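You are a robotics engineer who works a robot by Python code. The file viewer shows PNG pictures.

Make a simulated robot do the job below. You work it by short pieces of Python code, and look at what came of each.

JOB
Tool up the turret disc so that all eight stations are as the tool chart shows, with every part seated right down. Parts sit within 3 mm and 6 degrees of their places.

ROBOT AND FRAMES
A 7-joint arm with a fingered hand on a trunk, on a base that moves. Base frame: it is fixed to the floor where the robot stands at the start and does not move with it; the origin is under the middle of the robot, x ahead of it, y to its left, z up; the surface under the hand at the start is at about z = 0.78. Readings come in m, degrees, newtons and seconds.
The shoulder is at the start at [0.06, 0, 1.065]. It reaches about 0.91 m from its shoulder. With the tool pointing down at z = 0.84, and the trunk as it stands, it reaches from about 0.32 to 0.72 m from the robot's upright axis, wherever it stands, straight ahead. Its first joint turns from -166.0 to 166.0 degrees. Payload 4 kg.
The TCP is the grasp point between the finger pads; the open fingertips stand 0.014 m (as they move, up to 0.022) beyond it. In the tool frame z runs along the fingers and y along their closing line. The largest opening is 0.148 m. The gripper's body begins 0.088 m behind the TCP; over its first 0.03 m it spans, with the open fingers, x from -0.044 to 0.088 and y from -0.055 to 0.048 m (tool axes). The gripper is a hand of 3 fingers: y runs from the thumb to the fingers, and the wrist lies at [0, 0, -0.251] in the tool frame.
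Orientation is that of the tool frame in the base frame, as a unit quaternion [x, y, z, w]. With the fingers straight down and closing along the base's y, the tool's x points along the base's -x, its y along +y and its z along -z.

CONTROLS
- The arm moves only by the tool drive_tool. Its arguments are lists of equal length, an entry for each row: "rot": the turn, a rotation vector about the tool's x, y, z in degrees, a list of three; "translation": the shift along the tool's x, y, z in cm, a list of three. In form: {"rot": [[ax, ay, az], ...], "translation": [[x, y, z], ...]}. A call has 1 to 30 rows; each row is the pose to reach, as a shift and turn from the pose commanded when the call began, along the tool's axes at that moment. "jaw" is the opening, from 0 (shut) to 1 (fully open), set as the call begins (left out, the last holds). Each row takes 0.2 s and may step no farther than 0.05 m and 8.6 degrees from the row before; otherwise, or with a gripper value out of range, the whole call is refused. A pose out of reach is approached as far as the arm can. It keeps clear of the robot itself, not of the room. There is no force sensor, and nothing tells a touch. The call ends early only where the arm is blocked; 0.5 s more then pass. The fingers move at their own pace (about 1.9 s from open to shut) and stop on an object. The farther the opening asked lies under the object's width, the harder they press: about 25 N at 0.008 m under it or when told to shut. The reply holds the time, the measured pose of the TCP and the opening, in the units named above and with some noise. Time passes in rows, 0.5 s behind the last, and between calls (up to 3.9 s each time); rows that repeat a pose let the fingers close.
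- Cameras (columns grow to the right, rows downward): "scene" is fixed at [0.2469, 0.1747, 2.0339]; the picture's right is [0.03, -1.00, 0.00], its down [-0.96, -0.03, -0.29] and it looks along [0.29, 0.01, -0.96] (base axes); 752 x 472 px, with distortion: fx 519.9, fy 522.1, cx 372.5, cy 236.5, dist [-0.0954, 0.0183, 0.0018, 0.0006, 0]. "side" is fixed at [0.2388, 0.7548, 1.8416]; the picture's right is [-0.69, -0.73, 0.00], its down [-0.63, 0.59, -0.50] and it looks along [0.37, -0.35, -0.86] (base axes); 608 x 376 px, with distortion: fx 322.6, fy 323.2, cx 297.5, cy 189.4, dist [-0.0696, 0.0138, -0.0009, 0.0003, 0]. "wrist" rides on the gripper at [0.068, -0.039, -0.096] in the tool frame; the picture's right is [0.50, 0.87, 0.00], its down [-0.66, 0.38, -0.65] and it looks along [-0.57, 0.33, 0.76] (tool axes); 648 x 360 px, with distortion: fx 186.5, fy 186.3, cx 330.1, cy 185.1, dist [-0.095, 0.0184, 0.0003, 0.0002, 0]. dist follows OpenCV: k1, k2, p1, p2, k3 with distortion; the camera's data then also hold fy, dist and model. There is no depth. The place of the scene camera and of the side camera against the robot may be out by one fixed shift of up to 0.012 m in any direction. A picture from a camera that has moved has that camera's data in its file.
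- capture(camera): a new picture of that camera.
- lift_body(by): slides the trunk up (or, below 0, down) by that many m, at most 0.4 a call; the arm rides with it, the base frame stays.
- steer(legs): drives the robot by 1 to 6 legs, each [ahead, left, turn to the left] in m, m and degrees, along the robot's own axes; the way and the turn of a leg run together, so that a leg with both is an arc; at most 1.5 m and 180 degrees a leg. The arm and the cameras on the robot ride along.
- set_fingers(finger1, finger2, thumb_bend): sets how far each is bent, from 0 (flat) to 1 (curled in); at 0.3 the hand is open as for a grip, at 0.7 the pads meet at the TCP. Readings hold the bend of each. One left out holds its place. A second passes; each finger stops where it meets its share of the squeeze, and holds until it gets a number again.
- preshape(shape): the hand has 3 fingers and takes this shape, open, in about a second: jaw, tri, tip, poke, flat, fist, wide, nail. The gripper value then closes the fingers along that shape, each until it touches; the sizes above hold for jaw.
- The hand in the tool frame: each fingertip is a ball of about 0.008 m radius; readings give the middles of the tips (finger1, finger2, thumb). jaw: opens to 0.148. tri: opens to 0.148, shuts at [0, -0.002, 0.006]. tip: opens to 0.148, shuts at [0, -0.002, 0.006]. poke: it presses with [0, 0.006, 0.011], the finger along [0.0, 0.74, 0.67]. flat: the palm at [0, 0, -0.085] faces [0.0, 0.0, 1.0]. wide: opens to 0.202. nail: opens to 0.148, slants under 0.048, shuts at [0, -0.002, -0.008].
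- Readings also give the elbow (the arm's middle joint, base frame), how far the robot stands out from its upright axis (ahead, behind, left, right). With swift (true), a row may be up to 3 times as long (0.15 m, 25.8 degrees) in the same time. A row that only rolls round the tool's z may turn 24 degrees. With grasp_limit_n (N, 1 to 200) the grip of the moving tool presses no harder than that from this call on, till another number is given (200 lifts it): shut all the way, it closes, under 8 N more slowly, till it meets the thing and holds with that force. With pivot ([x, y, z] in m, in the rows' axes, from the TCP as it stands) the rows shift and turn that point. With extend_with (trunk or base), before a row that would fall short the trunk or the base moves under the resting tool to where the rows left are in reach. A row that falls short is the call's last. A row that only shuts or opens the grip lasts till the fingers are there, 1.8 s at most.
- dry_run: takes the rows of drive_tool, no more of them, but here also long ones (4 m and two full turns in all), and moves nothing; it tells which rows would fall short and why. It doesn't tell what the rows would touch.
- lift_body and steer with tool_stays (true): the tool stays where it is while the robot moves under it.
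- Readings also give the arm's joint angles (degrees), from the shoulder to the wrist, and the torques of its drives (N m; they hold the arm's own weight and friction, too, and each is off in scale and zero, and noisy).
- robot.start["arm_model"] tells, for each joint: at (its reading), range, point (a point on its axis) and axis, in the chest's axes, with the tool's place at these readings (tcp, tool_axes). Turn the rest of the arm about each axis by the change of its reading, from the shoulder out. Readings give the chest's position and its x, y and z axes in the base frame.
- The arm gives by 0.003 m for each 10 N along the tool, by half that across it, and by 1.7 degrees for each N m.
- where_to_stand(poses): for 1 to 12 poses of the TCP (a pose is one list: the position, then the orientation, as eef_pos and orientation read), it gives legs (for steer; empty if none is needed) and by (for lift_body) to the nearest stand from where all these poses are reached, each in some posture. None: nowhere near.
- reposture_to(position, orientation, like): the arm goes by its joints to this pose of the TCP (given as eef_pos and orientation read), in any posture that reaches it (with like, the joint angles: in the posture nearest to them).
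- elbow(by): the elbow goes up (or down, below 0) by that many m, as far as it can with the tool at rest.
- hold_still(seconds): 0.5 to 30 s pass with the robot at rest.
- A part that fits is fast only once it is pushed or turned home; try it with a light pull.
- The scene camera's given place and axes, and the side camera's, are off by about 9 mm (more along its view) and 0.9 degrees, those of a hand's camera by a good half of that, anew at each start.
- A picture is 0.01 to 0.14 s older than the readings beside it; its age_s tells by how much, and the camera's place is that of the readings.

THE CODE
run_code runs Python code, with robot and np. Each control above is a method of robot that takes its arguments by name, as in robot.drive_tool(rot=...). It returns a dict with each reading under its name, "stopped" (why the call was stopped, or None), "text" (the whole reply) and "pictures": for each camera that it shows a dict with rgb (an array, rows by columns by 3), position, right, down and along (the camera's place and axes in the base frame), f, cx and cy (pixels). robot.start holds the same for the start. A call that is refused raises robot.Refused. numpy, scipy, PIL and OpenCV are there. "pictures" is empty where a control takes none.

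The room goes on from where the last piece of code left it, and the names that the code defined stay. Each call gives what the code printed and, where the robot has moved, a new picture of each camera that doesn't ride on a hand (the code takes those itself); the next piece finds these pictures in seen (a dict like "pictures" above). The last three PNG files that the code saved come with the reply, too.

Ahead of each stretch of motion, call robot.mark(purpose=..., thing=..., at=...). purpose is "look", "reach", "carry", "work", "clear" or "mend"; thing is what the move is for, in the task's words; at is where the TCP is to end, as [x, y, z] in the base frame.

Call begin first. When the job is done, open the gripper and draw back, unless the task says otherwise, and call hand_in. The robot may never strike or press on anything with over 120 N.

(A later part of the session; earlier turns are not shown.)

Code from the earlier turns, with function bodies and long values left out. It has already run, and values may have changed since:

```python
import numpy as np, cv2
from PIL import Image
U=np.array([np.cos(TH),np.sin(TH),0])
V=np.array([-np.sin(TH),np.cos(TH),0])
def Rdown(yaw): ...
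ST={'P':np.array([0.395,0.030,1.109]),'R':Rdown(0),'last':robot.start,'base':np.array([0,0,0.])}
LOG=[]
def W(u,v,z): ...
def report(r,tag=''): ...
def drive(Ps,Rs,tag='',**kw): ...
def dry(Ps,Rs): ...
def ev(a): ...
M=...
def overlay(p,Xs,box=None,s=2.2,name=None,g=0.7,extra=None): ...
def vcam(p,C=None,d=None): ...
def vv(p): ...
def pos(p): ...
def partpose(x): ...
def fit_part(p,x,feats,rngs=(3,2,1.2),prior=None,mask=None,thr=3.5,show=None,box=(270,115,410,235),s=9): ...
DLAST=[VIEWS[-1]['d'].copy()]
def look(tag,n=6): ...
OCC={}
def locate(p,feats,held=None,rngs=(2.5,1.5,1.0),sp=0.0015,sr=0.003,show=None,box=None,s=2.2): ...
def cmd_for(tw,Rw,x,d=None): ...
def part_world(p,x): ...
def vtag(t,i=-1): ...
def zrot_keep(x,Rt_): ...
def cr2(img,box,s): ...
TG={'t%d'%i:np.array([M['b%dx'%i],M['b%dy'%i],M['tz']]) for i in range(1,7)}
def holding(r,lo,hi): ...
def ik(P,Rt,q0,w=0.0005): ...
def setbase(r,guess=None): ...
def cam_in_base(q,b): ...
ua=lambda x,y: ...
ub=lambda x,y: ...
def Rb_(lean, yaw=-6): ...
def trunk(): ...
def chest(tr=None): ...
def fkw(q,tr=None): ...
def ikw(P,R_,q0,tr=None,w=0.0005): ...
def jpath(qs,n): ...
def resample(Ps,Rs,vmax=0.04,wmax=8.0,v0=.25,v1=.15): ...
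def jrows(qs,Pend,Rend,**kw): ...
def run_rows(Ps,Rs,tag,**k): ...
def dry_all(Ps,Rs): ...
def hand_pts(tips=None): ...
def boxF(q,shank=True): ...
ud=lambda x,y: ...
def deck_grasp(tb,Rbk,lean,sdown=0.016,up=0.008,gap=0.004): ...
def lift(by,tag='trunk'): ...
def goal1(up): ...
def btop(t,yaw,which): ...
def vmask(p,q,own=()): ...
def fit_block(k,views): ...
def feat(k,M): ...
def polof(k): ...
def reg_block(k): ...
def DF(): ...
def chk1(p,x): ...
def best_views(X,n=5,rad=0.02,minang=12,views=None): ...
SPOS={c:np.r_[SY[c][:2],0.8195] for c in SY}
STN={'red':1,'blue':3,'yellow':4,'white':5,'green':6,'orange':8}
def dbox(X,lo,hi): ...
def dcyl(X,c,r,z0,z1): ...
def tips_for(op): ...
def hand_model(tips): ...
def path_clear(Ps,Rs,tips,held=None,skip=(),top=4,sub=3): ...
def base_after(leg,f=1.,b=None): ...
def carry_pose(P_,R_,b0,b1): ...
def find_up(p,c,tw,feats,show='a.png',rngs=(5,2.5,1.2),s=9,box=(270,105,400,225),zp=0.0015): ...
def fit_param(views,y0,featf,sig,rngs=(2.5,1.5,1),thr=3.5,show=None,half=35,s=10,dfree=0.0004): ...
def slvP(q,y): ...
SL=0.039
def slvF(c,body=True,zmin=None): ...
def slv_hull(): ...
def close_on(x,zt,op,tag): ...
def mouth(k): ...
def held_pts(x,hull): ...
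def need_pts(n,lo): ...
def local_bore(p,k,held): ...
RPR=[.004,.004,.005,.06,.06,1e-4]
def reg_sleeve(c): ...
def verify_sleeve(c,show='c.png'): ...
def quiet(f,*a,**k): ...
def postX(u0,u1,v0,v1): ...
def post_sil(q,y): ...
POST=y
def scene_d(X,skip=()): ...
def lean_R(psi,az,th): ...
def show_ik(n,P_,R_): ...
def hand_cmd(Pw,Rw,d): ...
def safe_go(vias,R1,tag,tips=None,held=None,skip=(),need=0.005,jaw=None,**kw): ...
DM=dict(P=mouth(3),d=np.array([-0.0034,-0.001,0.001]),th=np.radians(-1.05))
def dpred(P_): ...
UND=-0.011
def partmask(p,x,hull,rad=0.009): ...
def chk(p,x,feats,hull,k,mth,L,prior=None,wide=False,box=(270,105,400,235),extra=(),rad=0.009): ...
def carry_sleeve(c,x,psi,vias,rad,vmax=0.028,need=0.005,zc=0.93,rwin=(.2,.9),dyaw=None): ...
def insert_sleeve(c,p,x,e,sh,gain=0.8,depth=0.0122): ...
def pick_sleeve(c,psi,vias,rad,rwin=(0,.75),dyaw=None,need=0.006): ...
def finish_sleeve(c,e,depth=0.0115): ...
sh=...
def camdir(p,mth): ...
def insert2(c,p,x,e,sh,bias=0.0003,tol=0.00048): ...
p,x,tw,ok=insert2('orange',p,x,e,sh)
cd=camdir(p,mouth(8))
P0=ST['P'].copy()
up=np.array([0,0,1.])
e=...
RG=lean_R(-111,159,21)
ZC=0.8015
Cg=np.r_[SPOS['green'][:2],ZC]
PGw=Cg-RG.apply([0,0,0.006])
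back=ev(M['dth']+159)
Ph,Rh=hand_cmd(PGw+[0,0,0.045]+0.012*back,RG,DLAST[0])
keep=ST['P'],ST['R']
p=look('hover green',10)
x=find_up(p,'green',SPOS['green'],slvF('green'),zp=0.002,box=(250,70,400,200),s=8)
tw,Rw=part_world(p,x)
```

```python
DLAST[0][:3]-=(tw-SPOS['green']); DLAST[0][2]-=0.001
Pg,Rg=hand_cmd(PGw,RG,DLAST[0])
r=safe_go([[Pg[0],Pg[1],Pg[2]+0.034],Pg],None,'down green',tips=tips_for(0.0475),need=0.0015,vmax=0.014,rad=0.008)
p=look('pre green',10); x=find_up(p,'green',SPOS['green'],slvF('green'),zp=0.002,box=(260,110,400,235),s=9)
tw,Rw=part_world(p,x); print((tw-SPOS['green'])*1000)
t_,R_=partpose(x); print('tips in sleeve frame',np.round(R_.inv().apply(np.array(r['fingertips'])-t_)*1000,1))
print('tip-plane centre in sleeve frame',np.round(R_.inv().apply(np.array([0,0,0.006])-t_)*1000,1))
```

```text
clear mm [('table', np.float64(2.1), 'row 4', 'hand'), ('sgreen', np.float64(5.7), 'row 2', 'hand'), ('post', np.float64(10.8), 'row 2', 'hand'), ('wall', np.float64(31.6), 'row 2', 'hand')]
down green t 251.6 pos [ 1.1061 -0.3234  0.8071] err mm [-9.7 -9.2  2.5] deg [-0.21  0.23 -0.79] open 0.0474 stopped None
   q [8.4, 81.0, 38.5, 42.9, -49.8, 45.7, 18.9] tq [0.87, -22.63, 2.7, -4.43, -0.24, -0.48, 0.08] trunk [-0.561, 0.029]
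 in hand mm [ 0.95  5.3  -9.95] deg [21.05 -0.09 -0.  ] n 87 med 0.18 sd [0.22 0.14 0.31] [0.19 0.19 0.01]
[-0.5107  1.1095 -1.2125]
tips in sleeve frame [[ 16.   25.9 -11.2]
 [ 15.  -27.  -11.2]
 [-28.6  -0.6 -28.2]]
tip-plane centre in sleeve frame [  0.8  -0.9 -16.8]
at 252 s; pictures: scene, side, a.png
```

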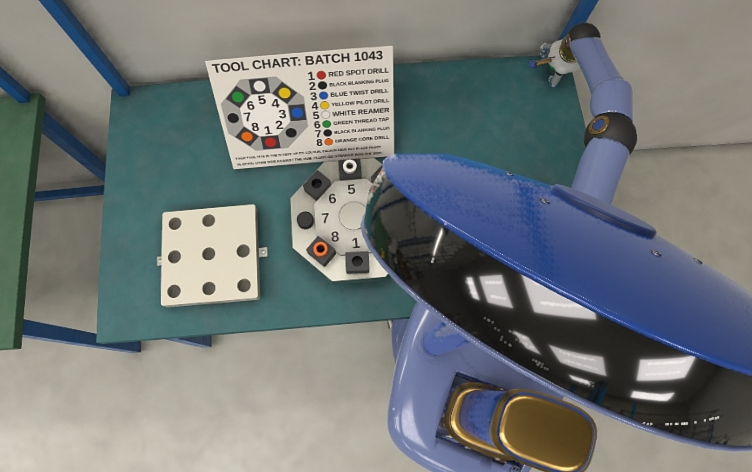

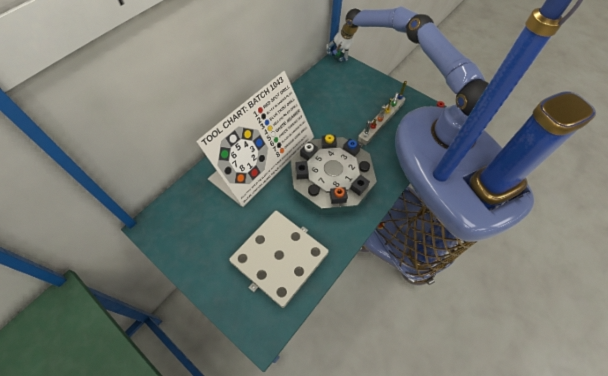

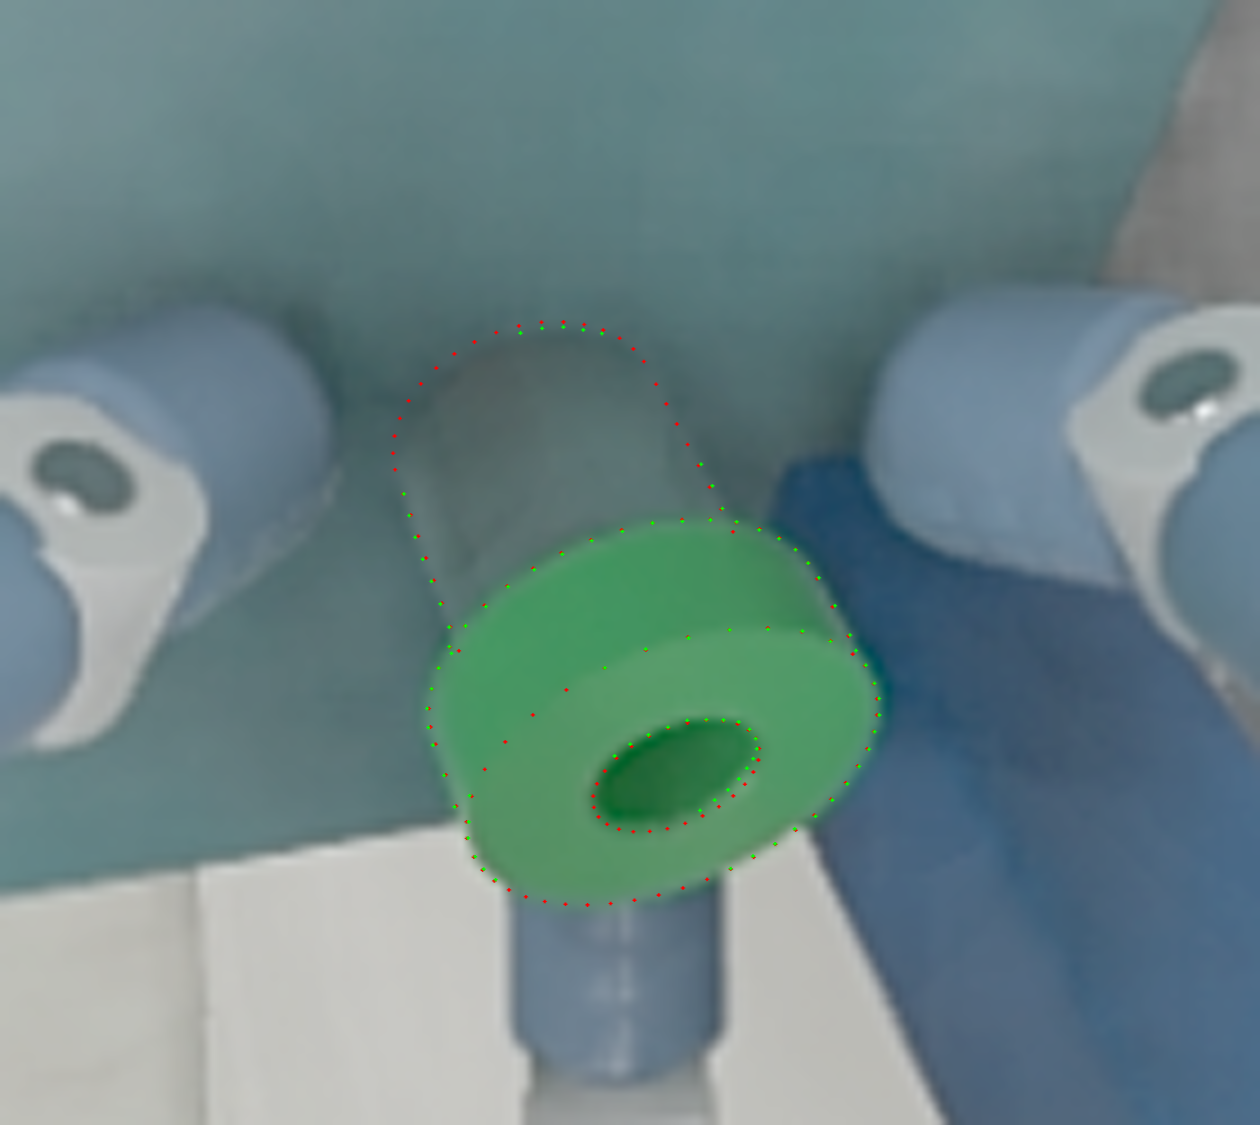

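```python
P0=ST['P'].copy(); side=np.cross([0,0,1.],-back); cor=ST['R'].apply(R_.apply([-0.0,0.0009,0]))
rows=[P0+cor+back*a+up*b for a,b in((0.003,-0.0015),(0.005,-0.0015),(0.0065,0),(0.008,0.002),(0.009,0.0045),(0.011,0.008))]
r=drive(rows,[ST['R']]*len(rows),'grip green',jaw=0.0185/0.148); print(np.round(np.array(r['fingertips'])*1000,1).tolist())
p=look('held green',10)
Image.fromarray(cr2(p['rgb'],(260,110,400,235),9)).save('b.png')
best=None
for t0 in (2,8,14,20):
    a=np.radians(t0); x0=np.array([0,0.001+0.018*np.sin(a),-0.0122+0.018*(1-np.cos(a)),a,0,0])
    print(t0,end=''); xx=fit_part(p,x0,slvF('green'),(3,2,1.2,1),prior=[.004,.004,.004,.15,.15,1e-4],mask=partmask(p,x0,slv_hull()))
```

```text
grip green t 253.2 pos [ 1.0963 -0.3197  0.8148] err mm [-9.  -9.   2.2] deg [-0.28  0.15 -0.9 ] open 0.0245 stopped None
   q [9.9, 77.2, 37.2, 50.2, -50.3, 43.2, 22.3] tq [0.61, -22.36, 3.56, -4.64, -0.09, -0.42, 0.04] trunk [-0.561, 0.029]
[[14.2, 8.2, 3.8], [-14.0, 8.1, 3.7], [-0.1, -17.9, 4.3]]
2 in hand mm [ -0.82  -0.18 -13.09] deg [ 1.73 -0.57 -0.  ] n 91 med 0.12 sd [0.19 0.11 0.25] [0.28 0.34 0.01]
8 in hand mm [ -0.8   -0.19 -13.11] deg [ 1.64 -0.47 -0.  ] n 89 med 0.14 sd [0.19 0.11 0.25] [0.29 0.34 0.01]
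14 in hand mm [ -2.41   3.   -10.89] deg [ 7.48 -2.   -0.  ] n 42 med 0.23 sd [0.33 0.29 0.39] [0.61 0.48 0.01]
20 in hand mm [-2.82  7.81 -8.91] deg [20.59 -4.36 -0.  ] n 29 med 0.17 sd [0.42 0.28 0.5 ] [0.62 0.56 0.01]
at 253 s; pictures: scene, side, b.png
```

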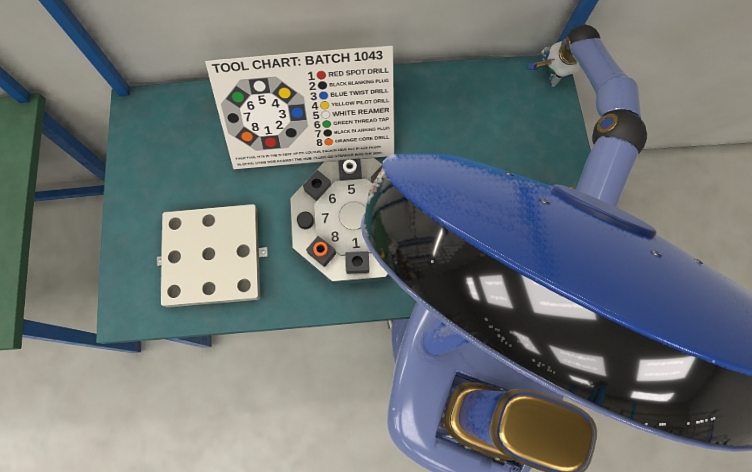

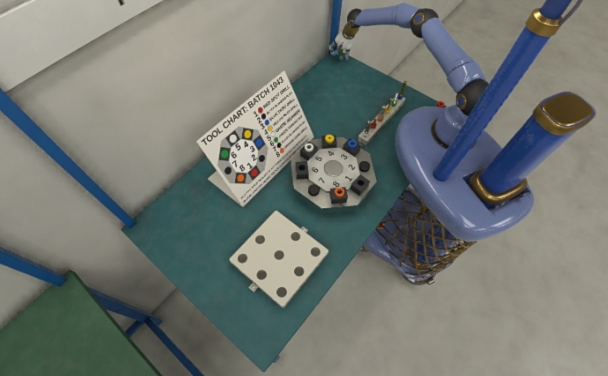

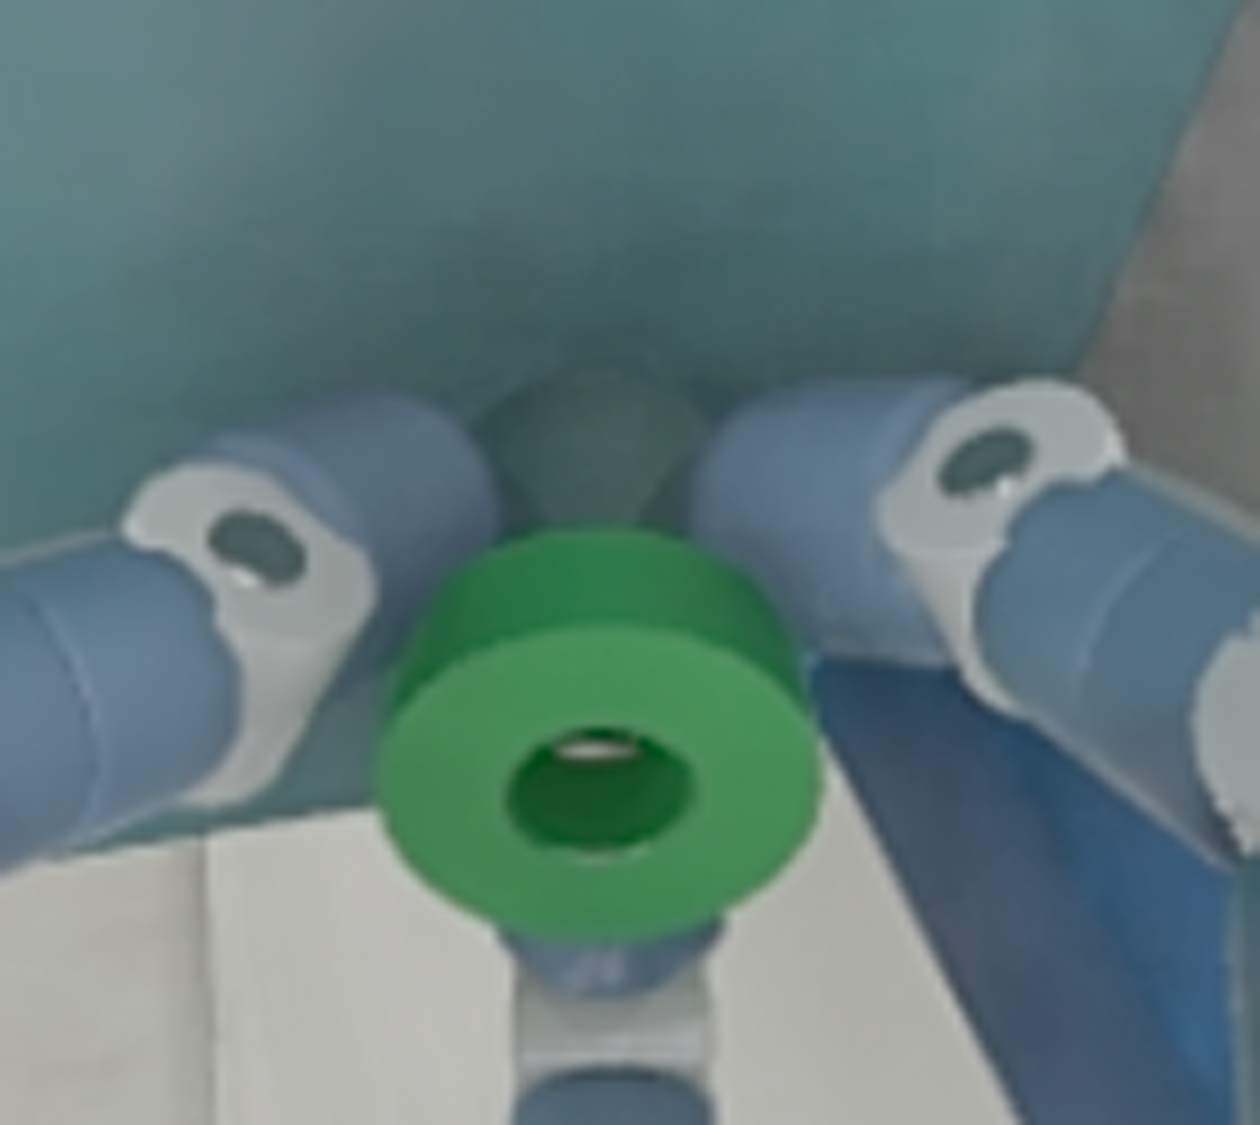

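```python
x=quiet(fit_part,p,np.array([-0.0008,-0.0002,-0.0131,0.03,-0.01,0]),slvF('green'),(2,1),prior=RPR,mask=partmask(p,x0*0+[0,0,-0.013,0,0,0],slv_hull()))
P0=ST['P'].copy()
p,x,e,sh=carry_sleeve('green',x,-130,[P0+back*0.07+up*0.045,W(0.80,-0.12,0.94),W(0.725,0.09,0.94)],[0.05,0.15,0.08,0.02],zc=0.932,vmax=0.032,rwin=(.06,.6))
```

```text
clear mm [('B6', np.float64(7.9), 'row 27', 'part'), ('post', np.float64(15.4), 'row 0', 'part'), ('syellow', np.float64(24.4), 'row 21', 'part'), ('swhite', np.float64(25.3), 'row 23', 'part')]
over 6 t 259.2 pos [0.706  0.3044 0.9118] err mm [ 0.9 -1.7 -0.1] deg [-0.24  0.2  -0.77] open 0.0243 stopped None
   q [-51.4, 52.3, 39.3, 82.5, -38.1, 58.3, 114.4] tq [0.47, -18.77, 3.42, -4.62, -0.17, -0.17, 0.08] trunk [-0.561, 0.029]
   [[13.5, 8.6, 4.2], [-13.7, 8.4, 4.0], [0.4, -18.2, 4.0]]
 in hand mm [ -0.2    0.9  -13.05] deg [ 2.7 -0.4  0. ] n 99 med 0.12 sd [0.18 0.11 0.23] [0.29 0.23 0.01]
 hand off mm [-1.02 -2.62  1.2 ] deg [-0.21 -0.09 -0.78] n 253 med 0.19 sd [0.11 0.09 0.15] [0.05 0.05 0.04]
 tip-hole [-0.61  0.22  8.39] lean deg [ 0.64 -0.7 ]
 local block shift [0.06 0.09] [17, 12] med 0.06
at 259 s; pictures: scene, side, a.png
```

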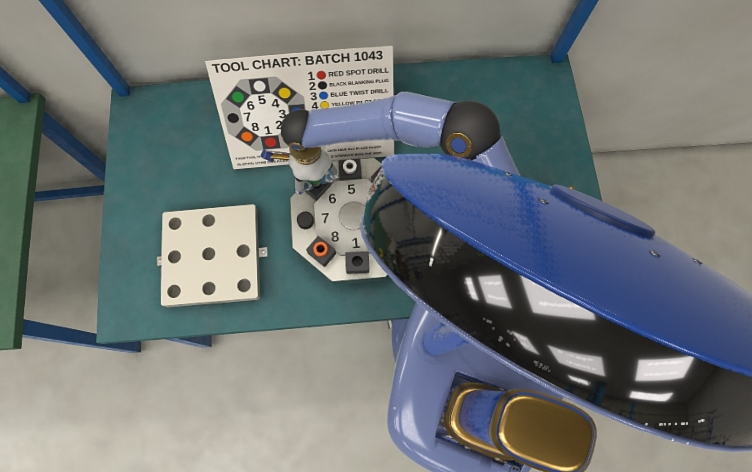

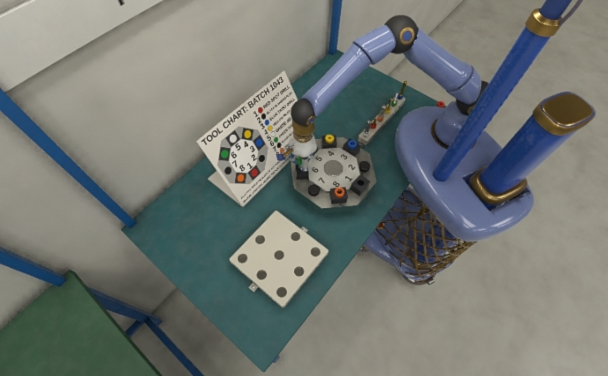

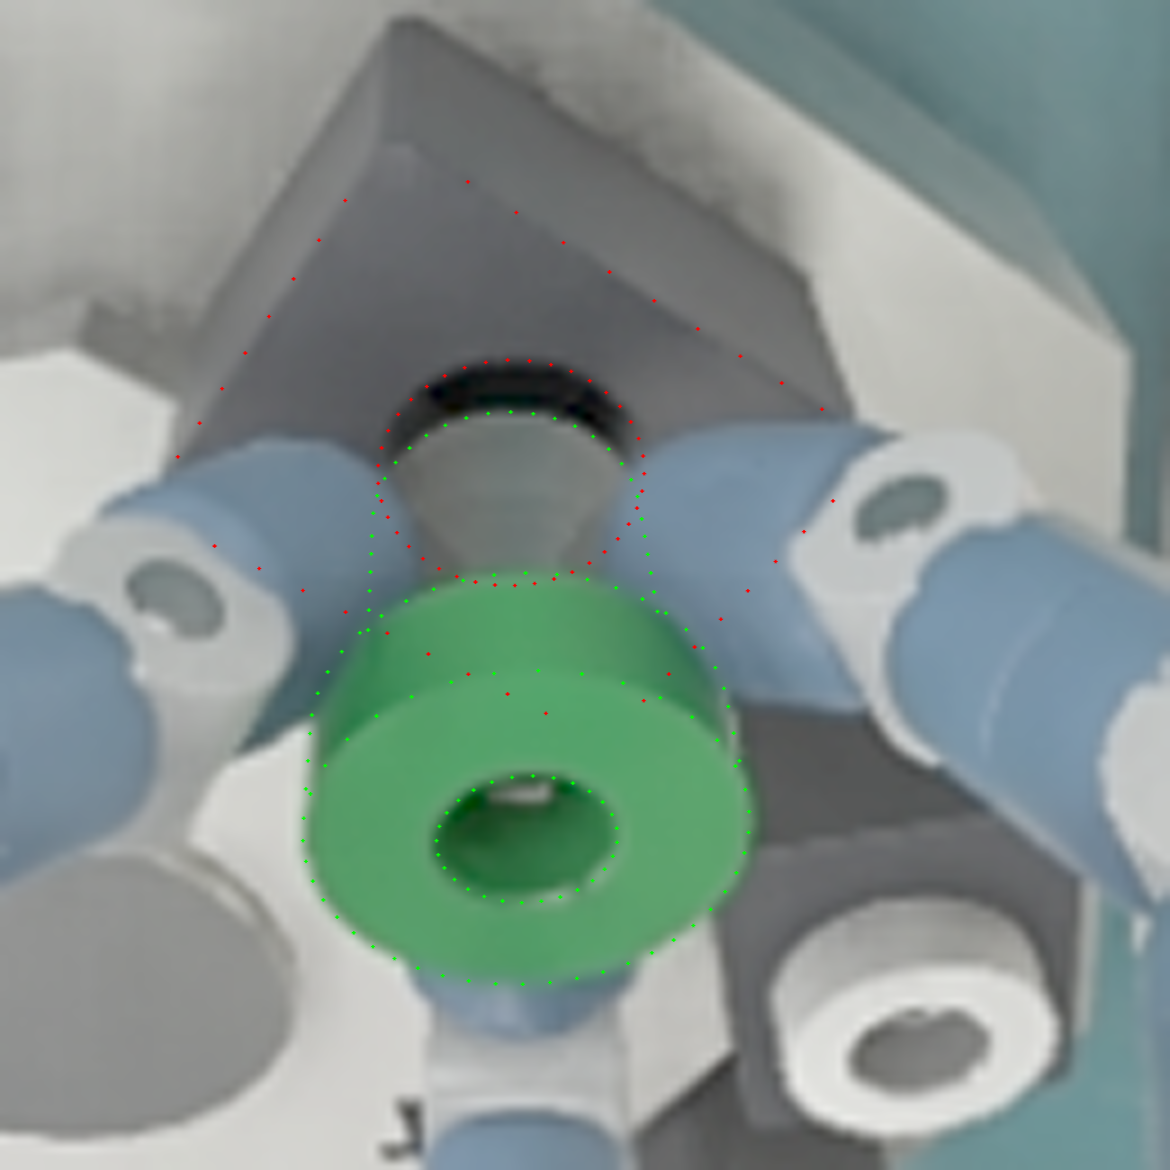

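```python
def insert2(c,p,x,e,sh,bias=0.0008):
    k=STN[c]; PRI=[.003,.003,.003,.05,.05,1e-4]
    for it in range(3):
        off=e+bias*camdir(p,mouth(k))-sh; off[2]=0; tw,Rw=part_world(p,x); lean=np.degrees(np.arccos(Rw.apply([0,0,1.])[2]))
        print(' offset',np.round(off*1000,2),'lean',round(lean,2))
        if e[2]<0.0035 and np.linalg.norm(off)<0.001: break
        if lean>1.5: Pa,Ra=cmd_for(mouth(k)+sh-bias*camdir(p,mouth(k))+[0,0,SL+0.0018],zrot_keep(x,pos(p)[1]),x)
        else: Pa,Ra=ST['P']-off*0.85-[0,0,e[2]-0.0018],ST['R']
        r=drive([Pa+[0,0,max(0,e[2]-0.0018)*.4],Pa],[Ra]*2,'align %d'%k)
        p=look('align %ds'%k,10); x,e,hm=chk(p,x,slvF(c),slv_hull(),k,mouth(k),SL,prior=PRI,box=(295,135,365,205))
    else: return p,x,e,False
    P0=ST['P']-off*(np.linalg.norm(off)>0.00025); D=e[2]+0.0056
    r=drive([P0-[0,0,D*f] for f in(.1,.36,.66,1)],[ST['R']]*4,'enter %d'%k)
    p=look('enter %ds'%k,8); x,e,hm=chk(p,x,slvF(c,body=False),slv_hull(),k,mouth(k),SL,prior=[.003,.003,.003,.03,.03,1e-4])
    if e[2]>-0.0038: return p,x,e,False
    p,tw=finish_sleeve(c,e,0.012); return p,x,tw,True
p,x,tw,ok=insert2('green',p,x,e,sh); print(ok)
```

```text
offset [-0.65  0.93  0.  ] lean 0.95
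align 6 t 259.8 pos [0.7074 0.3032 0.9043] err mm [ 1.8 -2.1 -1. ] deg [-0.18  0.1  -0.77] open 0.0242 stopped None
   q [-51.3, 52.8, 38.8, 82.9, -38.4, 57.3, 114.4] tq [0.7, -18.57, 3.55, -4.32, -0.16, -0.19, 0.04] trunk [-0.561, 0.029]
 in hand mm [ -0.22   1.03 -12.88] deg [ 3.   -0.73  0.  ] n 99 med 0.13 sd [0.19 0.11 0.24] [0.29 0.23 0.01]
 hand off mm [-0.14 -3.06  0.6 ] deg [-0.13 -0.2  -0.78] n 242 med 0.19 sd [0.11 0.09 0.15] [0.05 0.05 0.04]
 tip-hole [ 0.68 -1.14  1.04] lean deg [ 0.95 -0.66]
 offset [ 0.65 -0.44  0.  ] lean 1.16
enter 6 t 261.1 pos [0.7064 0.3054 0.898 ] err mm [ 1.4 -0.4 -0.7] deg [-0.24  0.2  -0.77] open 0.0239 stopped None
   q [-51.9, 53.7, 38.3, 82.6, -38.7, 56.8, 114.7] tq [0.52, -19.1, 4.08, -4.87, -0.12, -0.6, 0.07] trunk [-0.561, 0.029]
 in hand mm [  0.37   0.92 -13.15] deg [ 2.61 -1.8  -0.  ] n 87 med 0.14 sd [0.27 0.15 0.34] [0.52 0.49 0.01]
 hand off mm [-0.07 -2.29 -0.37] deg [-0.21 -0.15 -0.79] n 240 med 0.22 sd [0.12 0.1  0.14] [0.05 0.05 0.05]
 tip-hole [ 0.11 -0.17 -6.29] lean deg [1.27 0.53]
deeper 6 t 262.0 pos [0.7057 0.3044 0.8936] err mm [ 0.7 -1.4  0.6] deg [-0.24  0.2  -0.77] open 0.0239 stopped None
   q [-52.0, 54.0, 38.0, 82.8, -38.9, 56.1, 114.8] tq [0.22, -18.82, 3.68, -4.68, -0.17, -0.49, 0.05] trunk [-0.561, 0.029]
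release t 264.4 pos [0.7071 0.3034 0.9431] err mm [ 2.1 -2.4  0.1] deg [-0.18  0.1  -0.77] open 0.0443 stopped None
   q [-51.1, 49.5, 39.7, 81.4, -35.6, 61.2, 112.5] tq [0.01, -17.16, 3.19, -4.9, -0.11, -0.03, 0.07] trunk [-0.561, 0.029]
 hand off mm [ 1.24 -1.78  0.54] deg [-0.27 -0.01 -0.84] n 219 med 0.19 sd [0.17 0.13 0.18] [0.07 0.07 0.05]
 in hand mm [-2.06 -2.4  54.2 ] deg [ 1.71 -0.6  -0.  ] n 87 med 0.12 sd [0.28 0.15 0.6 ] [0.22 0.22 0.01]
 sleeve green top - seat [ 0.29 -0.11 -0.25]
True
at 264 s; pictures: scene, side, a.png, c.png
```

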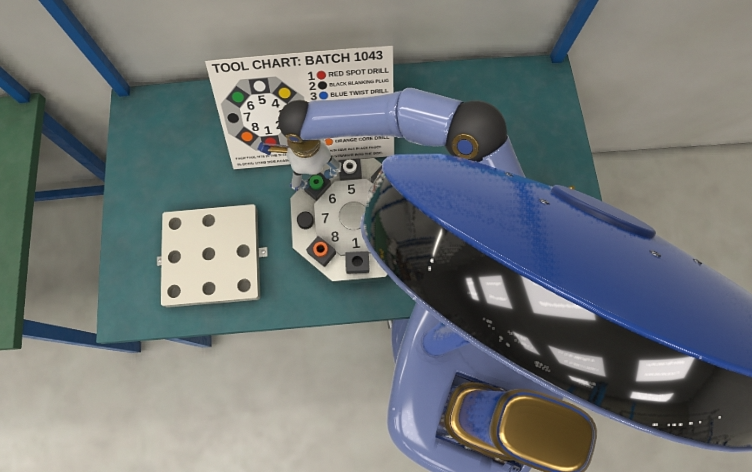

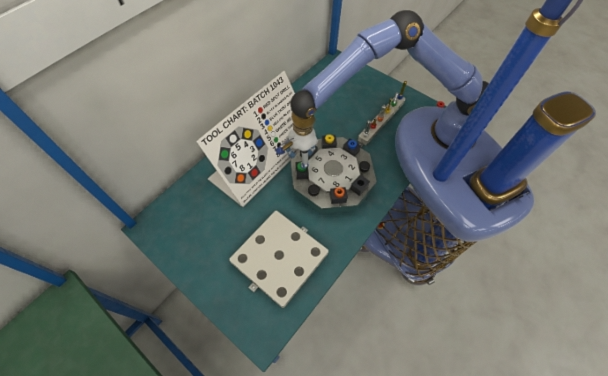

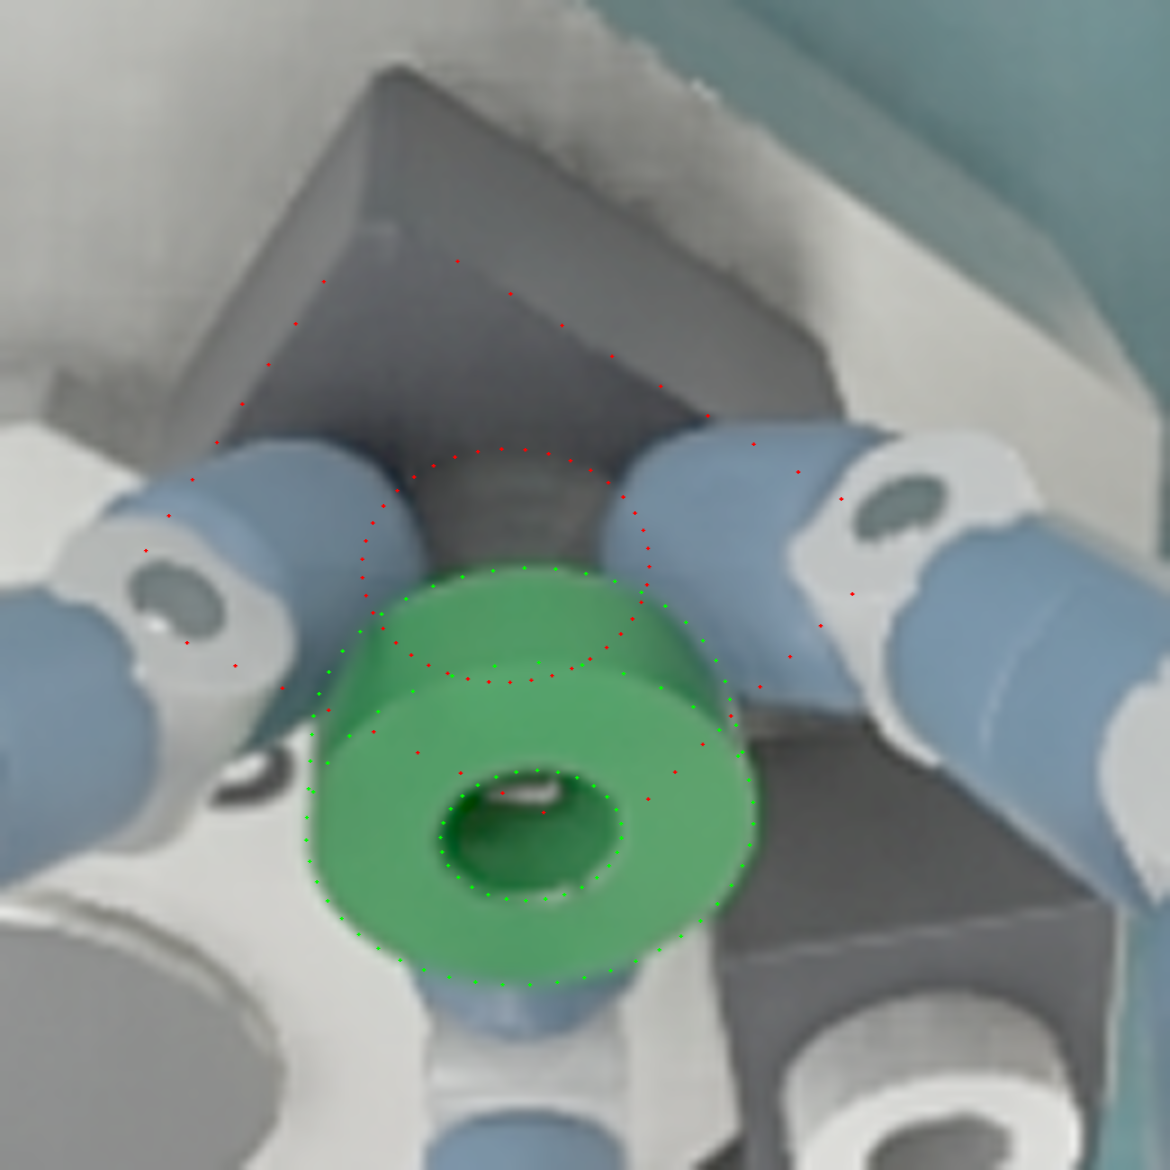

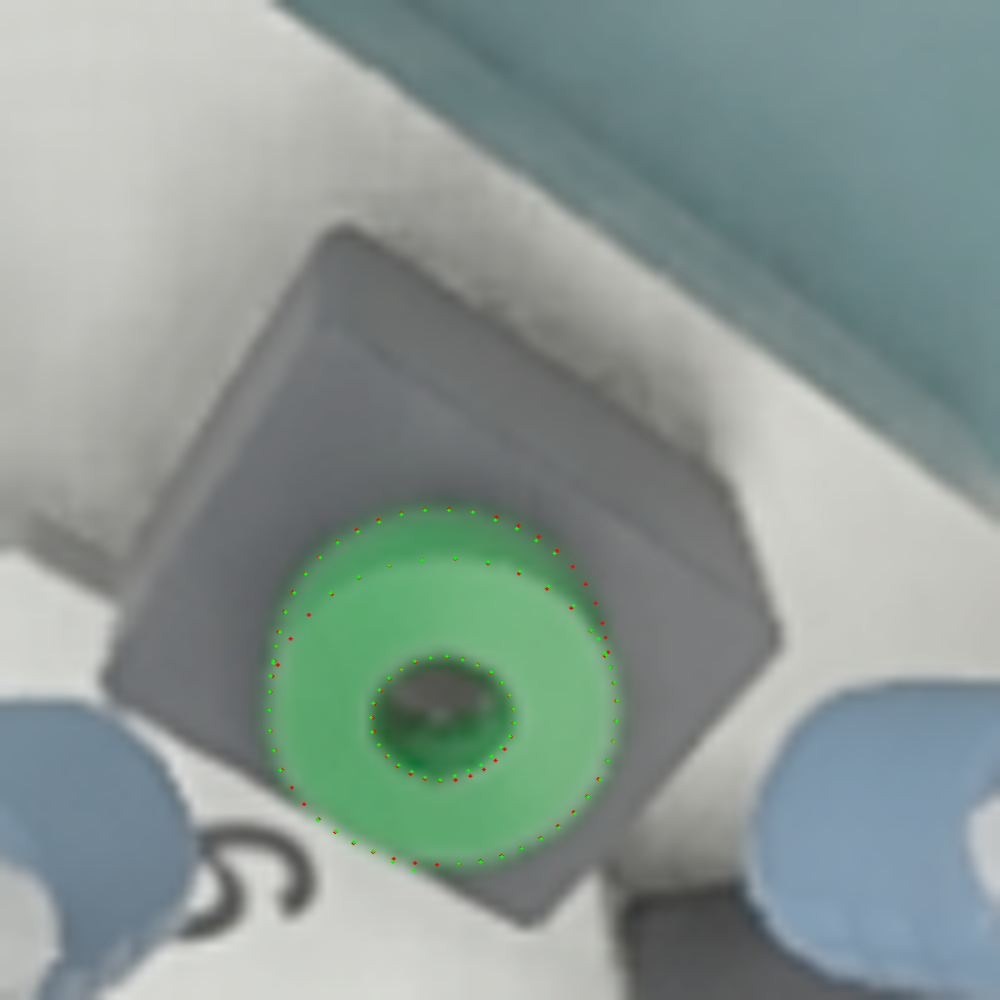

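```python
robot.mark(purpose='reach',thing='red sleeve',at=(SPOS['red']+[0,0,UND]).tolist())
r=robot.steer(legs=[[-0.138,0,0]]); setbase(r); report(r,'stand D')
p=look('stand D',10); locate(p,DF()+list(TG),rngs=(8,5,3,1.5,1),sp=0.006,sr=0.01,show='a.png'); p['occ']=dict(OCC)
```

```text
base [  0.2146  -0.0863 -18.4096] uv [ 0.202 -0.112] read [0.2139, -0.0867, -18.4] [0.2153, -0.0859, 1.1251] [0.286, 0.332, 0.631, 0.308]
stand D t 265.7 pos [0.5746 0.3487 0.9425] err mm [ 0.8 -3.3 -0.5] deg [-0.18  0.1  -0.72] open 0.0443 stopped None
   q [-51.1, 49.5, 39.7, 81.4, -35.7, 61.3, 112.5] tq [0.08, -17.51, 3.91, -4.78, 0.01, -0.03, 0.01] trunk [-0.561, 0.029]
 hand off mm [-0.05 -4.13  0.1 ] deg [-0.15 -0.1  -0.82] n 239 med 0.17 sd [0.18 0.12 0.13] [0.05 0.07 0.03]
at 266 s; pictures: scene, side, a.png
```

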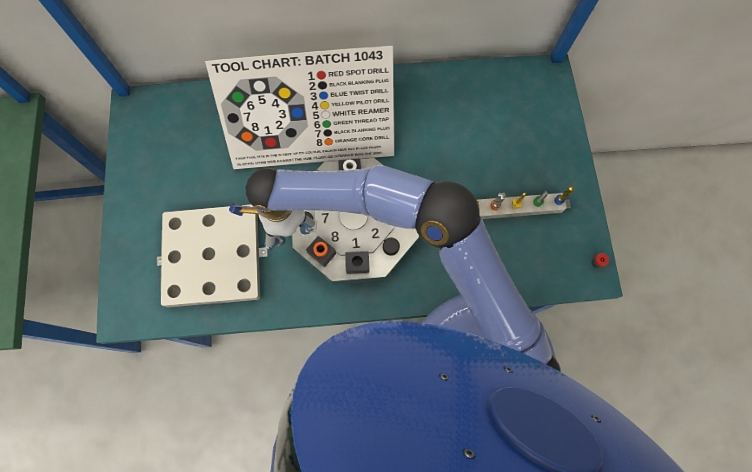

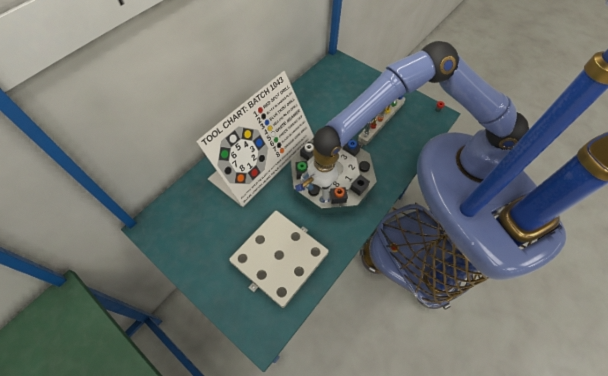

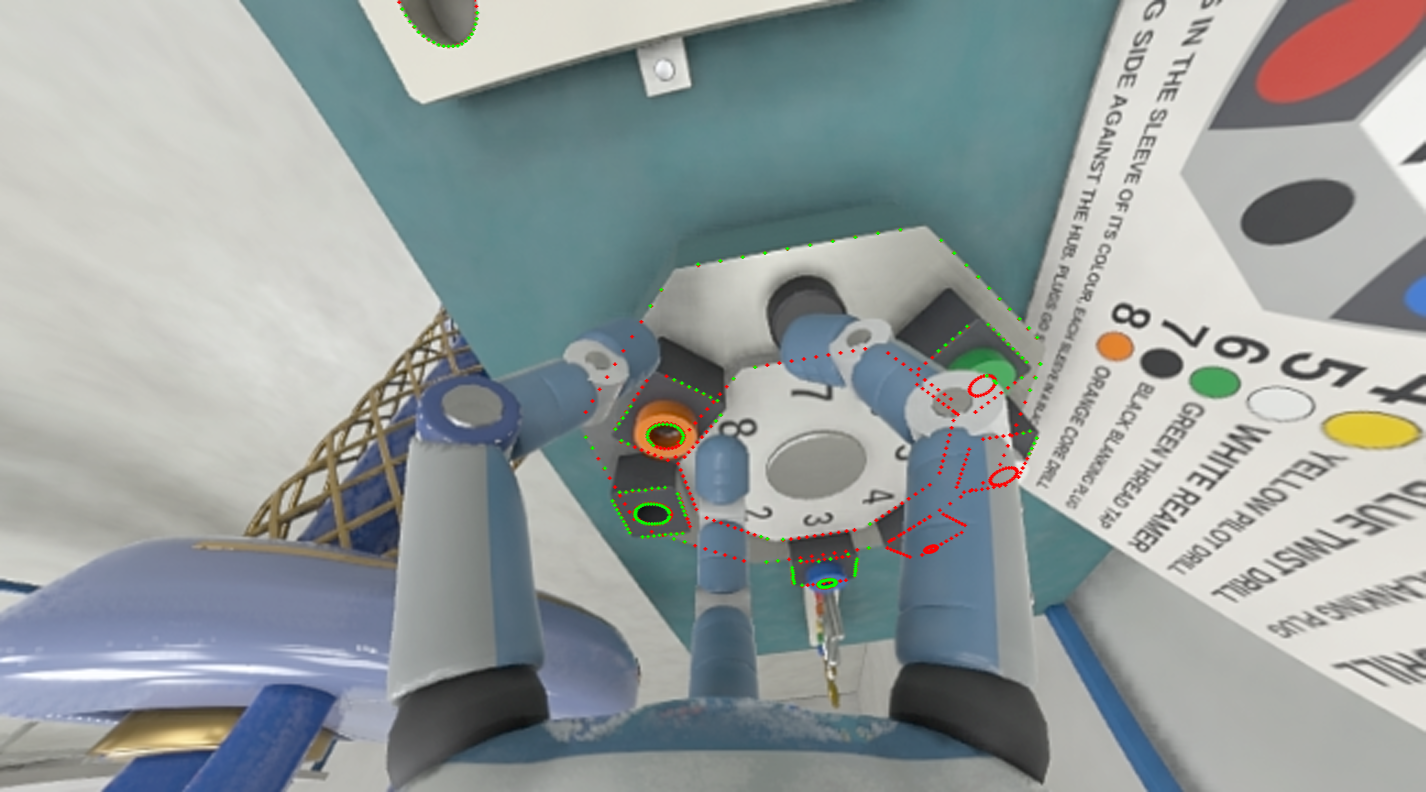

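```python
DM=dict(P=ST['P'].copy(),d=np.array([-0.0005,-0.0045,0.0006]),th=np.radians(-0.9))
def dpred(P_): return np.r_[DM['d']+np.cross([0,0,DM['th']],np.array(P_)-DM['P']),-0.003,0,DM['th']]
c='red'; tgt=SPOS[c]+[0,0,UND]; dd=dpred(tgt); Pg,Rg=hand_cmd(tgt,Rdown(M['dth']-170),dd); DLAST[0]=dd
robot.mark(purpose='reach',thing='red sleeve',at=tgt.tolist())
r=safe_go([W(0.60,-0.10,0.95),Pg+[0,0,0.10]+0.03*V,Pg+[0,0,0.035]],Rg,'to red',tips=tips_for(0.044),need=0.012,vmax=0.044,rad=[0.2,0.06],rwin=(0.1,.85))
p=look('hover red',8); x=find_up(p,c,SPOS[c],slvF(c),zp=0.002,show='b.png'); tw,_=part_world(p,x); print((tw-SPOS[c])*1000)
Pg=ST['P']+ST['R'].apply(x[:3])+[0,0,UND]; DLAST[0][:3]-=tw-SPOS[c]
r=safe_go([[Pg[0],Pg[1],ST['P'][2]-0.016],Pg],None,'down red',need=0.004,vmax=0.018,rad=0.008,v0=.5)
p=look('pre red',8); x=find_up(p,c,SPOS[c],slvF(c),zp=0.002,show=None)
r,x=close_on(x,UND,0.0185,'grip red'); holding(r,0.022,0.029)
p=look('held red',6); x=fit_part(p,x-[0,0,0.001,0,0,0],slvF(c),(3,1.5,1),prior=RPR,mask=partmask(p,x,slv_hull()),show='c.png',box=(270,115,400,235))
P0=ST['P'].copy()
p,x,e,sh=carry_sleeve('red',x,-150,[P0+[0,0,0.05]+0.005*U+0.005*V,W(0.575,-0.17,0.92),W(0.565,0.03,0.935)],[0.04,0.12,0.05,0.02],zc=0.93,vmax=0.032)
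```

```text
clear mm [('sred', np.float64(14.7), 'row 21', 'hand'), ('sorange', np.float64(40.5), 'row 2', 'hand'), ('sblue', np.float64(47.9), 'row 7', 'hand'), ('table', np.float64(49.4), 'row 21', 'hand')]
to red t 270.6 pos [ 0.5599 -0.3999  0.8447] err mm [-10.9  -4.4   1.8] deg [-0.06  0.02 -0.93] open 0.0443 stopped None
   q [44.2, 40.0, 20.6, 115.6, -27.3, 29.2, 50.7] tq [0.18, -14.66, 1.1, -3.04, -0.14, -0.13, 0.07] trunk [-0.561, 0.029]
 in hand mm [-0.96 -1.79 26.01] deg [-0.16 -0.23 -0.  ] n 115 med 0.11 sd [0.2  0.11 0.36] [0.17 0.18 0.01]
[-1.4403  1.4329 -2.0122]
  clear mm [('sred', np.float64(5.9), 'row 1', 'hand'), ('table', np.float64(14.4), 'row 3', 'hand'), ('tblue', np.float64(77.6), 'row 3', 'hand'), ('tgreen', np.float64(109.1), 'row 3', 'hand')]
down red t 271.6 pos [ 0.5591 -0.3971  0.808 ] err mm [-10.3  -3.1   2.1] deg [-0.06  0.02 -0.93] open 0.0443 stopped None
   q [41.1, 44.6, 16.9, 115.2, -29.3, 24.5, 52.7] tq [0.12, -15.89, 0.99, -2.42, -0.13, -0.16, 0.09] trunk [-0.561, 0.029]
 in hand mm [ -0.81   0.6  -10.06] deg [-0.24 -0.16  0.  ] n 101 med 0.14 sd [0.19 0.12 0.28] [0.16 0.17 0.01]
grip red t 272.7 pos [ 0.5587 -0.3974  0.807 ] err mm [-9.9 -3.1  2. ] deg [-0.17 -0.   -0.81] open 0.0209 stopped None
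   q [41.1, 44.7, 16.7, 115.3, -29.4, 24.1, 52.7] tq [0.46, -15.29, 1.21, -2.97, -0.09, -0.12, 0.04] trunk [-0.561, 0.029]
   [[15.8, 9.3, 5.2], [-14.6, 9.0, 4.9], [0.5, -16.7, 4.6]]
Traceback (most recent call last):
  File "code138", line 10, in <module>
    r,x=close_on(x,UND,0.0185,'grip red'); holding(r,0.022,0.029)
                                           ~~~~~~~^^^^^^^^^^^^^^^
  File "code64", line 4, in holding
    if not ok: raise RuntimeError('hold lost: opening %.4f'%r['opening'])
               ^^^^^^^^^^^^^^^^^^^^^^^^^^^^^^^^^^^^^^^^^^^^^^^^^^^^^^^^^^
RuntimeError: hold lost: opening 0.0209
at 273 s; pictures: scene, side, b.png
```

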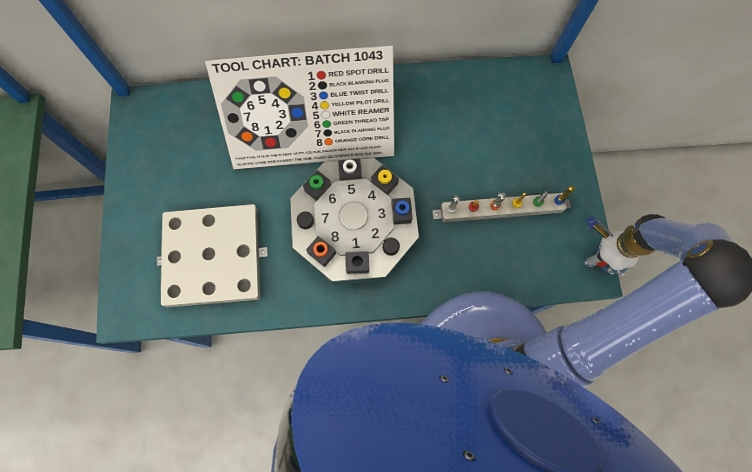

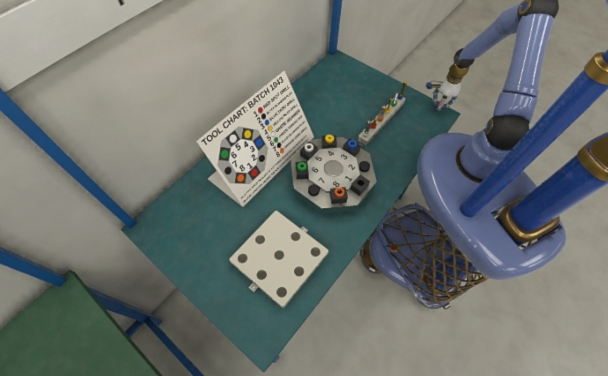

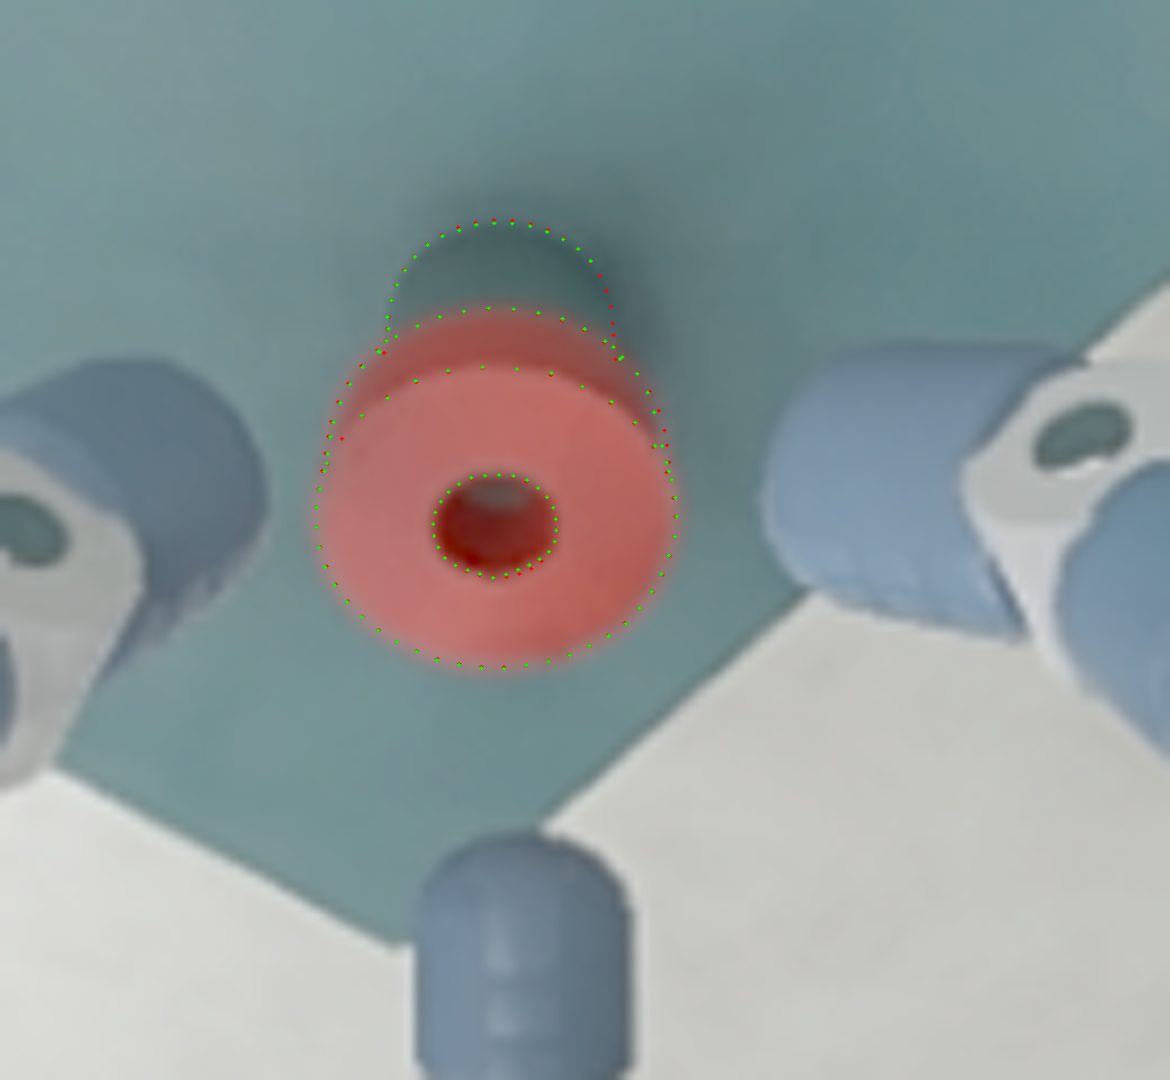

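```python
p=look('held red',8); x=fit_part(p,x-[0,0,0.001,0,0,0],slvF(c),(3,1.5,1),prior=RPR,mask=partmask(p,x,slv_hull()),show='c.png',box=(270,115,400,235))
for l in LOG:
    if l['r']['time']>175 and (l['tag'].startswith('grip') or l['tag'].startswith('over')): print(l['tag'],l['r']['opening'],l['r']['bend'],np.round(np.array(l['r']['fingertips'])*1000,1).tolist())
rr=robot.capture(camera='wrist'); print(rr['text'])
```

```text
in hand mm [ -0.1    1.54 -11.62] deg [ 2.53 -0.63  0.  ] n 102 med 0.12 sd [0.18 0.11 0.23] [0.29 0.27 0.01]
grip blue 0.0303 [0.64, 0.64, 0.62] [[18.5, 10.3, 4.7], [-18.4, 9.7, 4.4], [-0.3, -22.0, 5.4]]
over 3 0.0299 [0.63, 0.64, 0.62] [[17.2, 10.8, 4.8], [-16.3, 11.0, 4.1], [-0.6, -20.9, 5.3]]
grip yellow 0.0251 [0.66, 0.66, 0.63] [[14.7, 7.2, 3.9], [-15.0, 7.9, 4.1], [0.5, -16.8, 3.9]]
over 4 0.0248 [0.67, 0.66, 0.63] [[14.3, 8.2, 3.5], [-14.5, 8.7, 3.7], [0.2, -17.8, 4.7]]
grip white 0.026 [0.65, 0.65, 0.64] [[15.3, 8.9, 5.5], [-15.6, 8.8, 4.3], [0.3, -18.0, 4.1]]
over 5 0.0247 [0.66, 0.66, 0.64] [[13.4, 9.1, 3.8], [-15.3, 8.7, 4.1], [0.0, -15.7, 3.9]]
grip orange 0.0236 [0.66, 0.65, 0.64] [[15.4, 8.8, 4.3], [-14.8, 7.8, 5.1], [-0.7, -15.6, 3.3]]
over 8 0.0233 [0.66, 0.66, 0.64] [[15.4, 8.8, 4.3], [-14.8, 7.8, 5.1], [0.6, -15.3, 5.5]]
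grip green 0.0245 [0.66, 0.66, 0.63] [[14.2, 8.2, 3.8], [-14.0, 8.1, 3.7], [-0.1, -17.9, 4.3]]
over 6 0.0243 [0.66, 0.66, 0.63] [[13.5, 8.6, 4.2], [-13.7, 8.4, 4.0], [0.4, -18.2, 4.0]]
grip red 0.0209 [0.65, 0.65, 0.64] [[15.8, 9.3, 5.2], [-14.6, 9.0, 4.9], [0.5, -16.7, 4.6]]
taken
at 273 s; pictures: c.png
```

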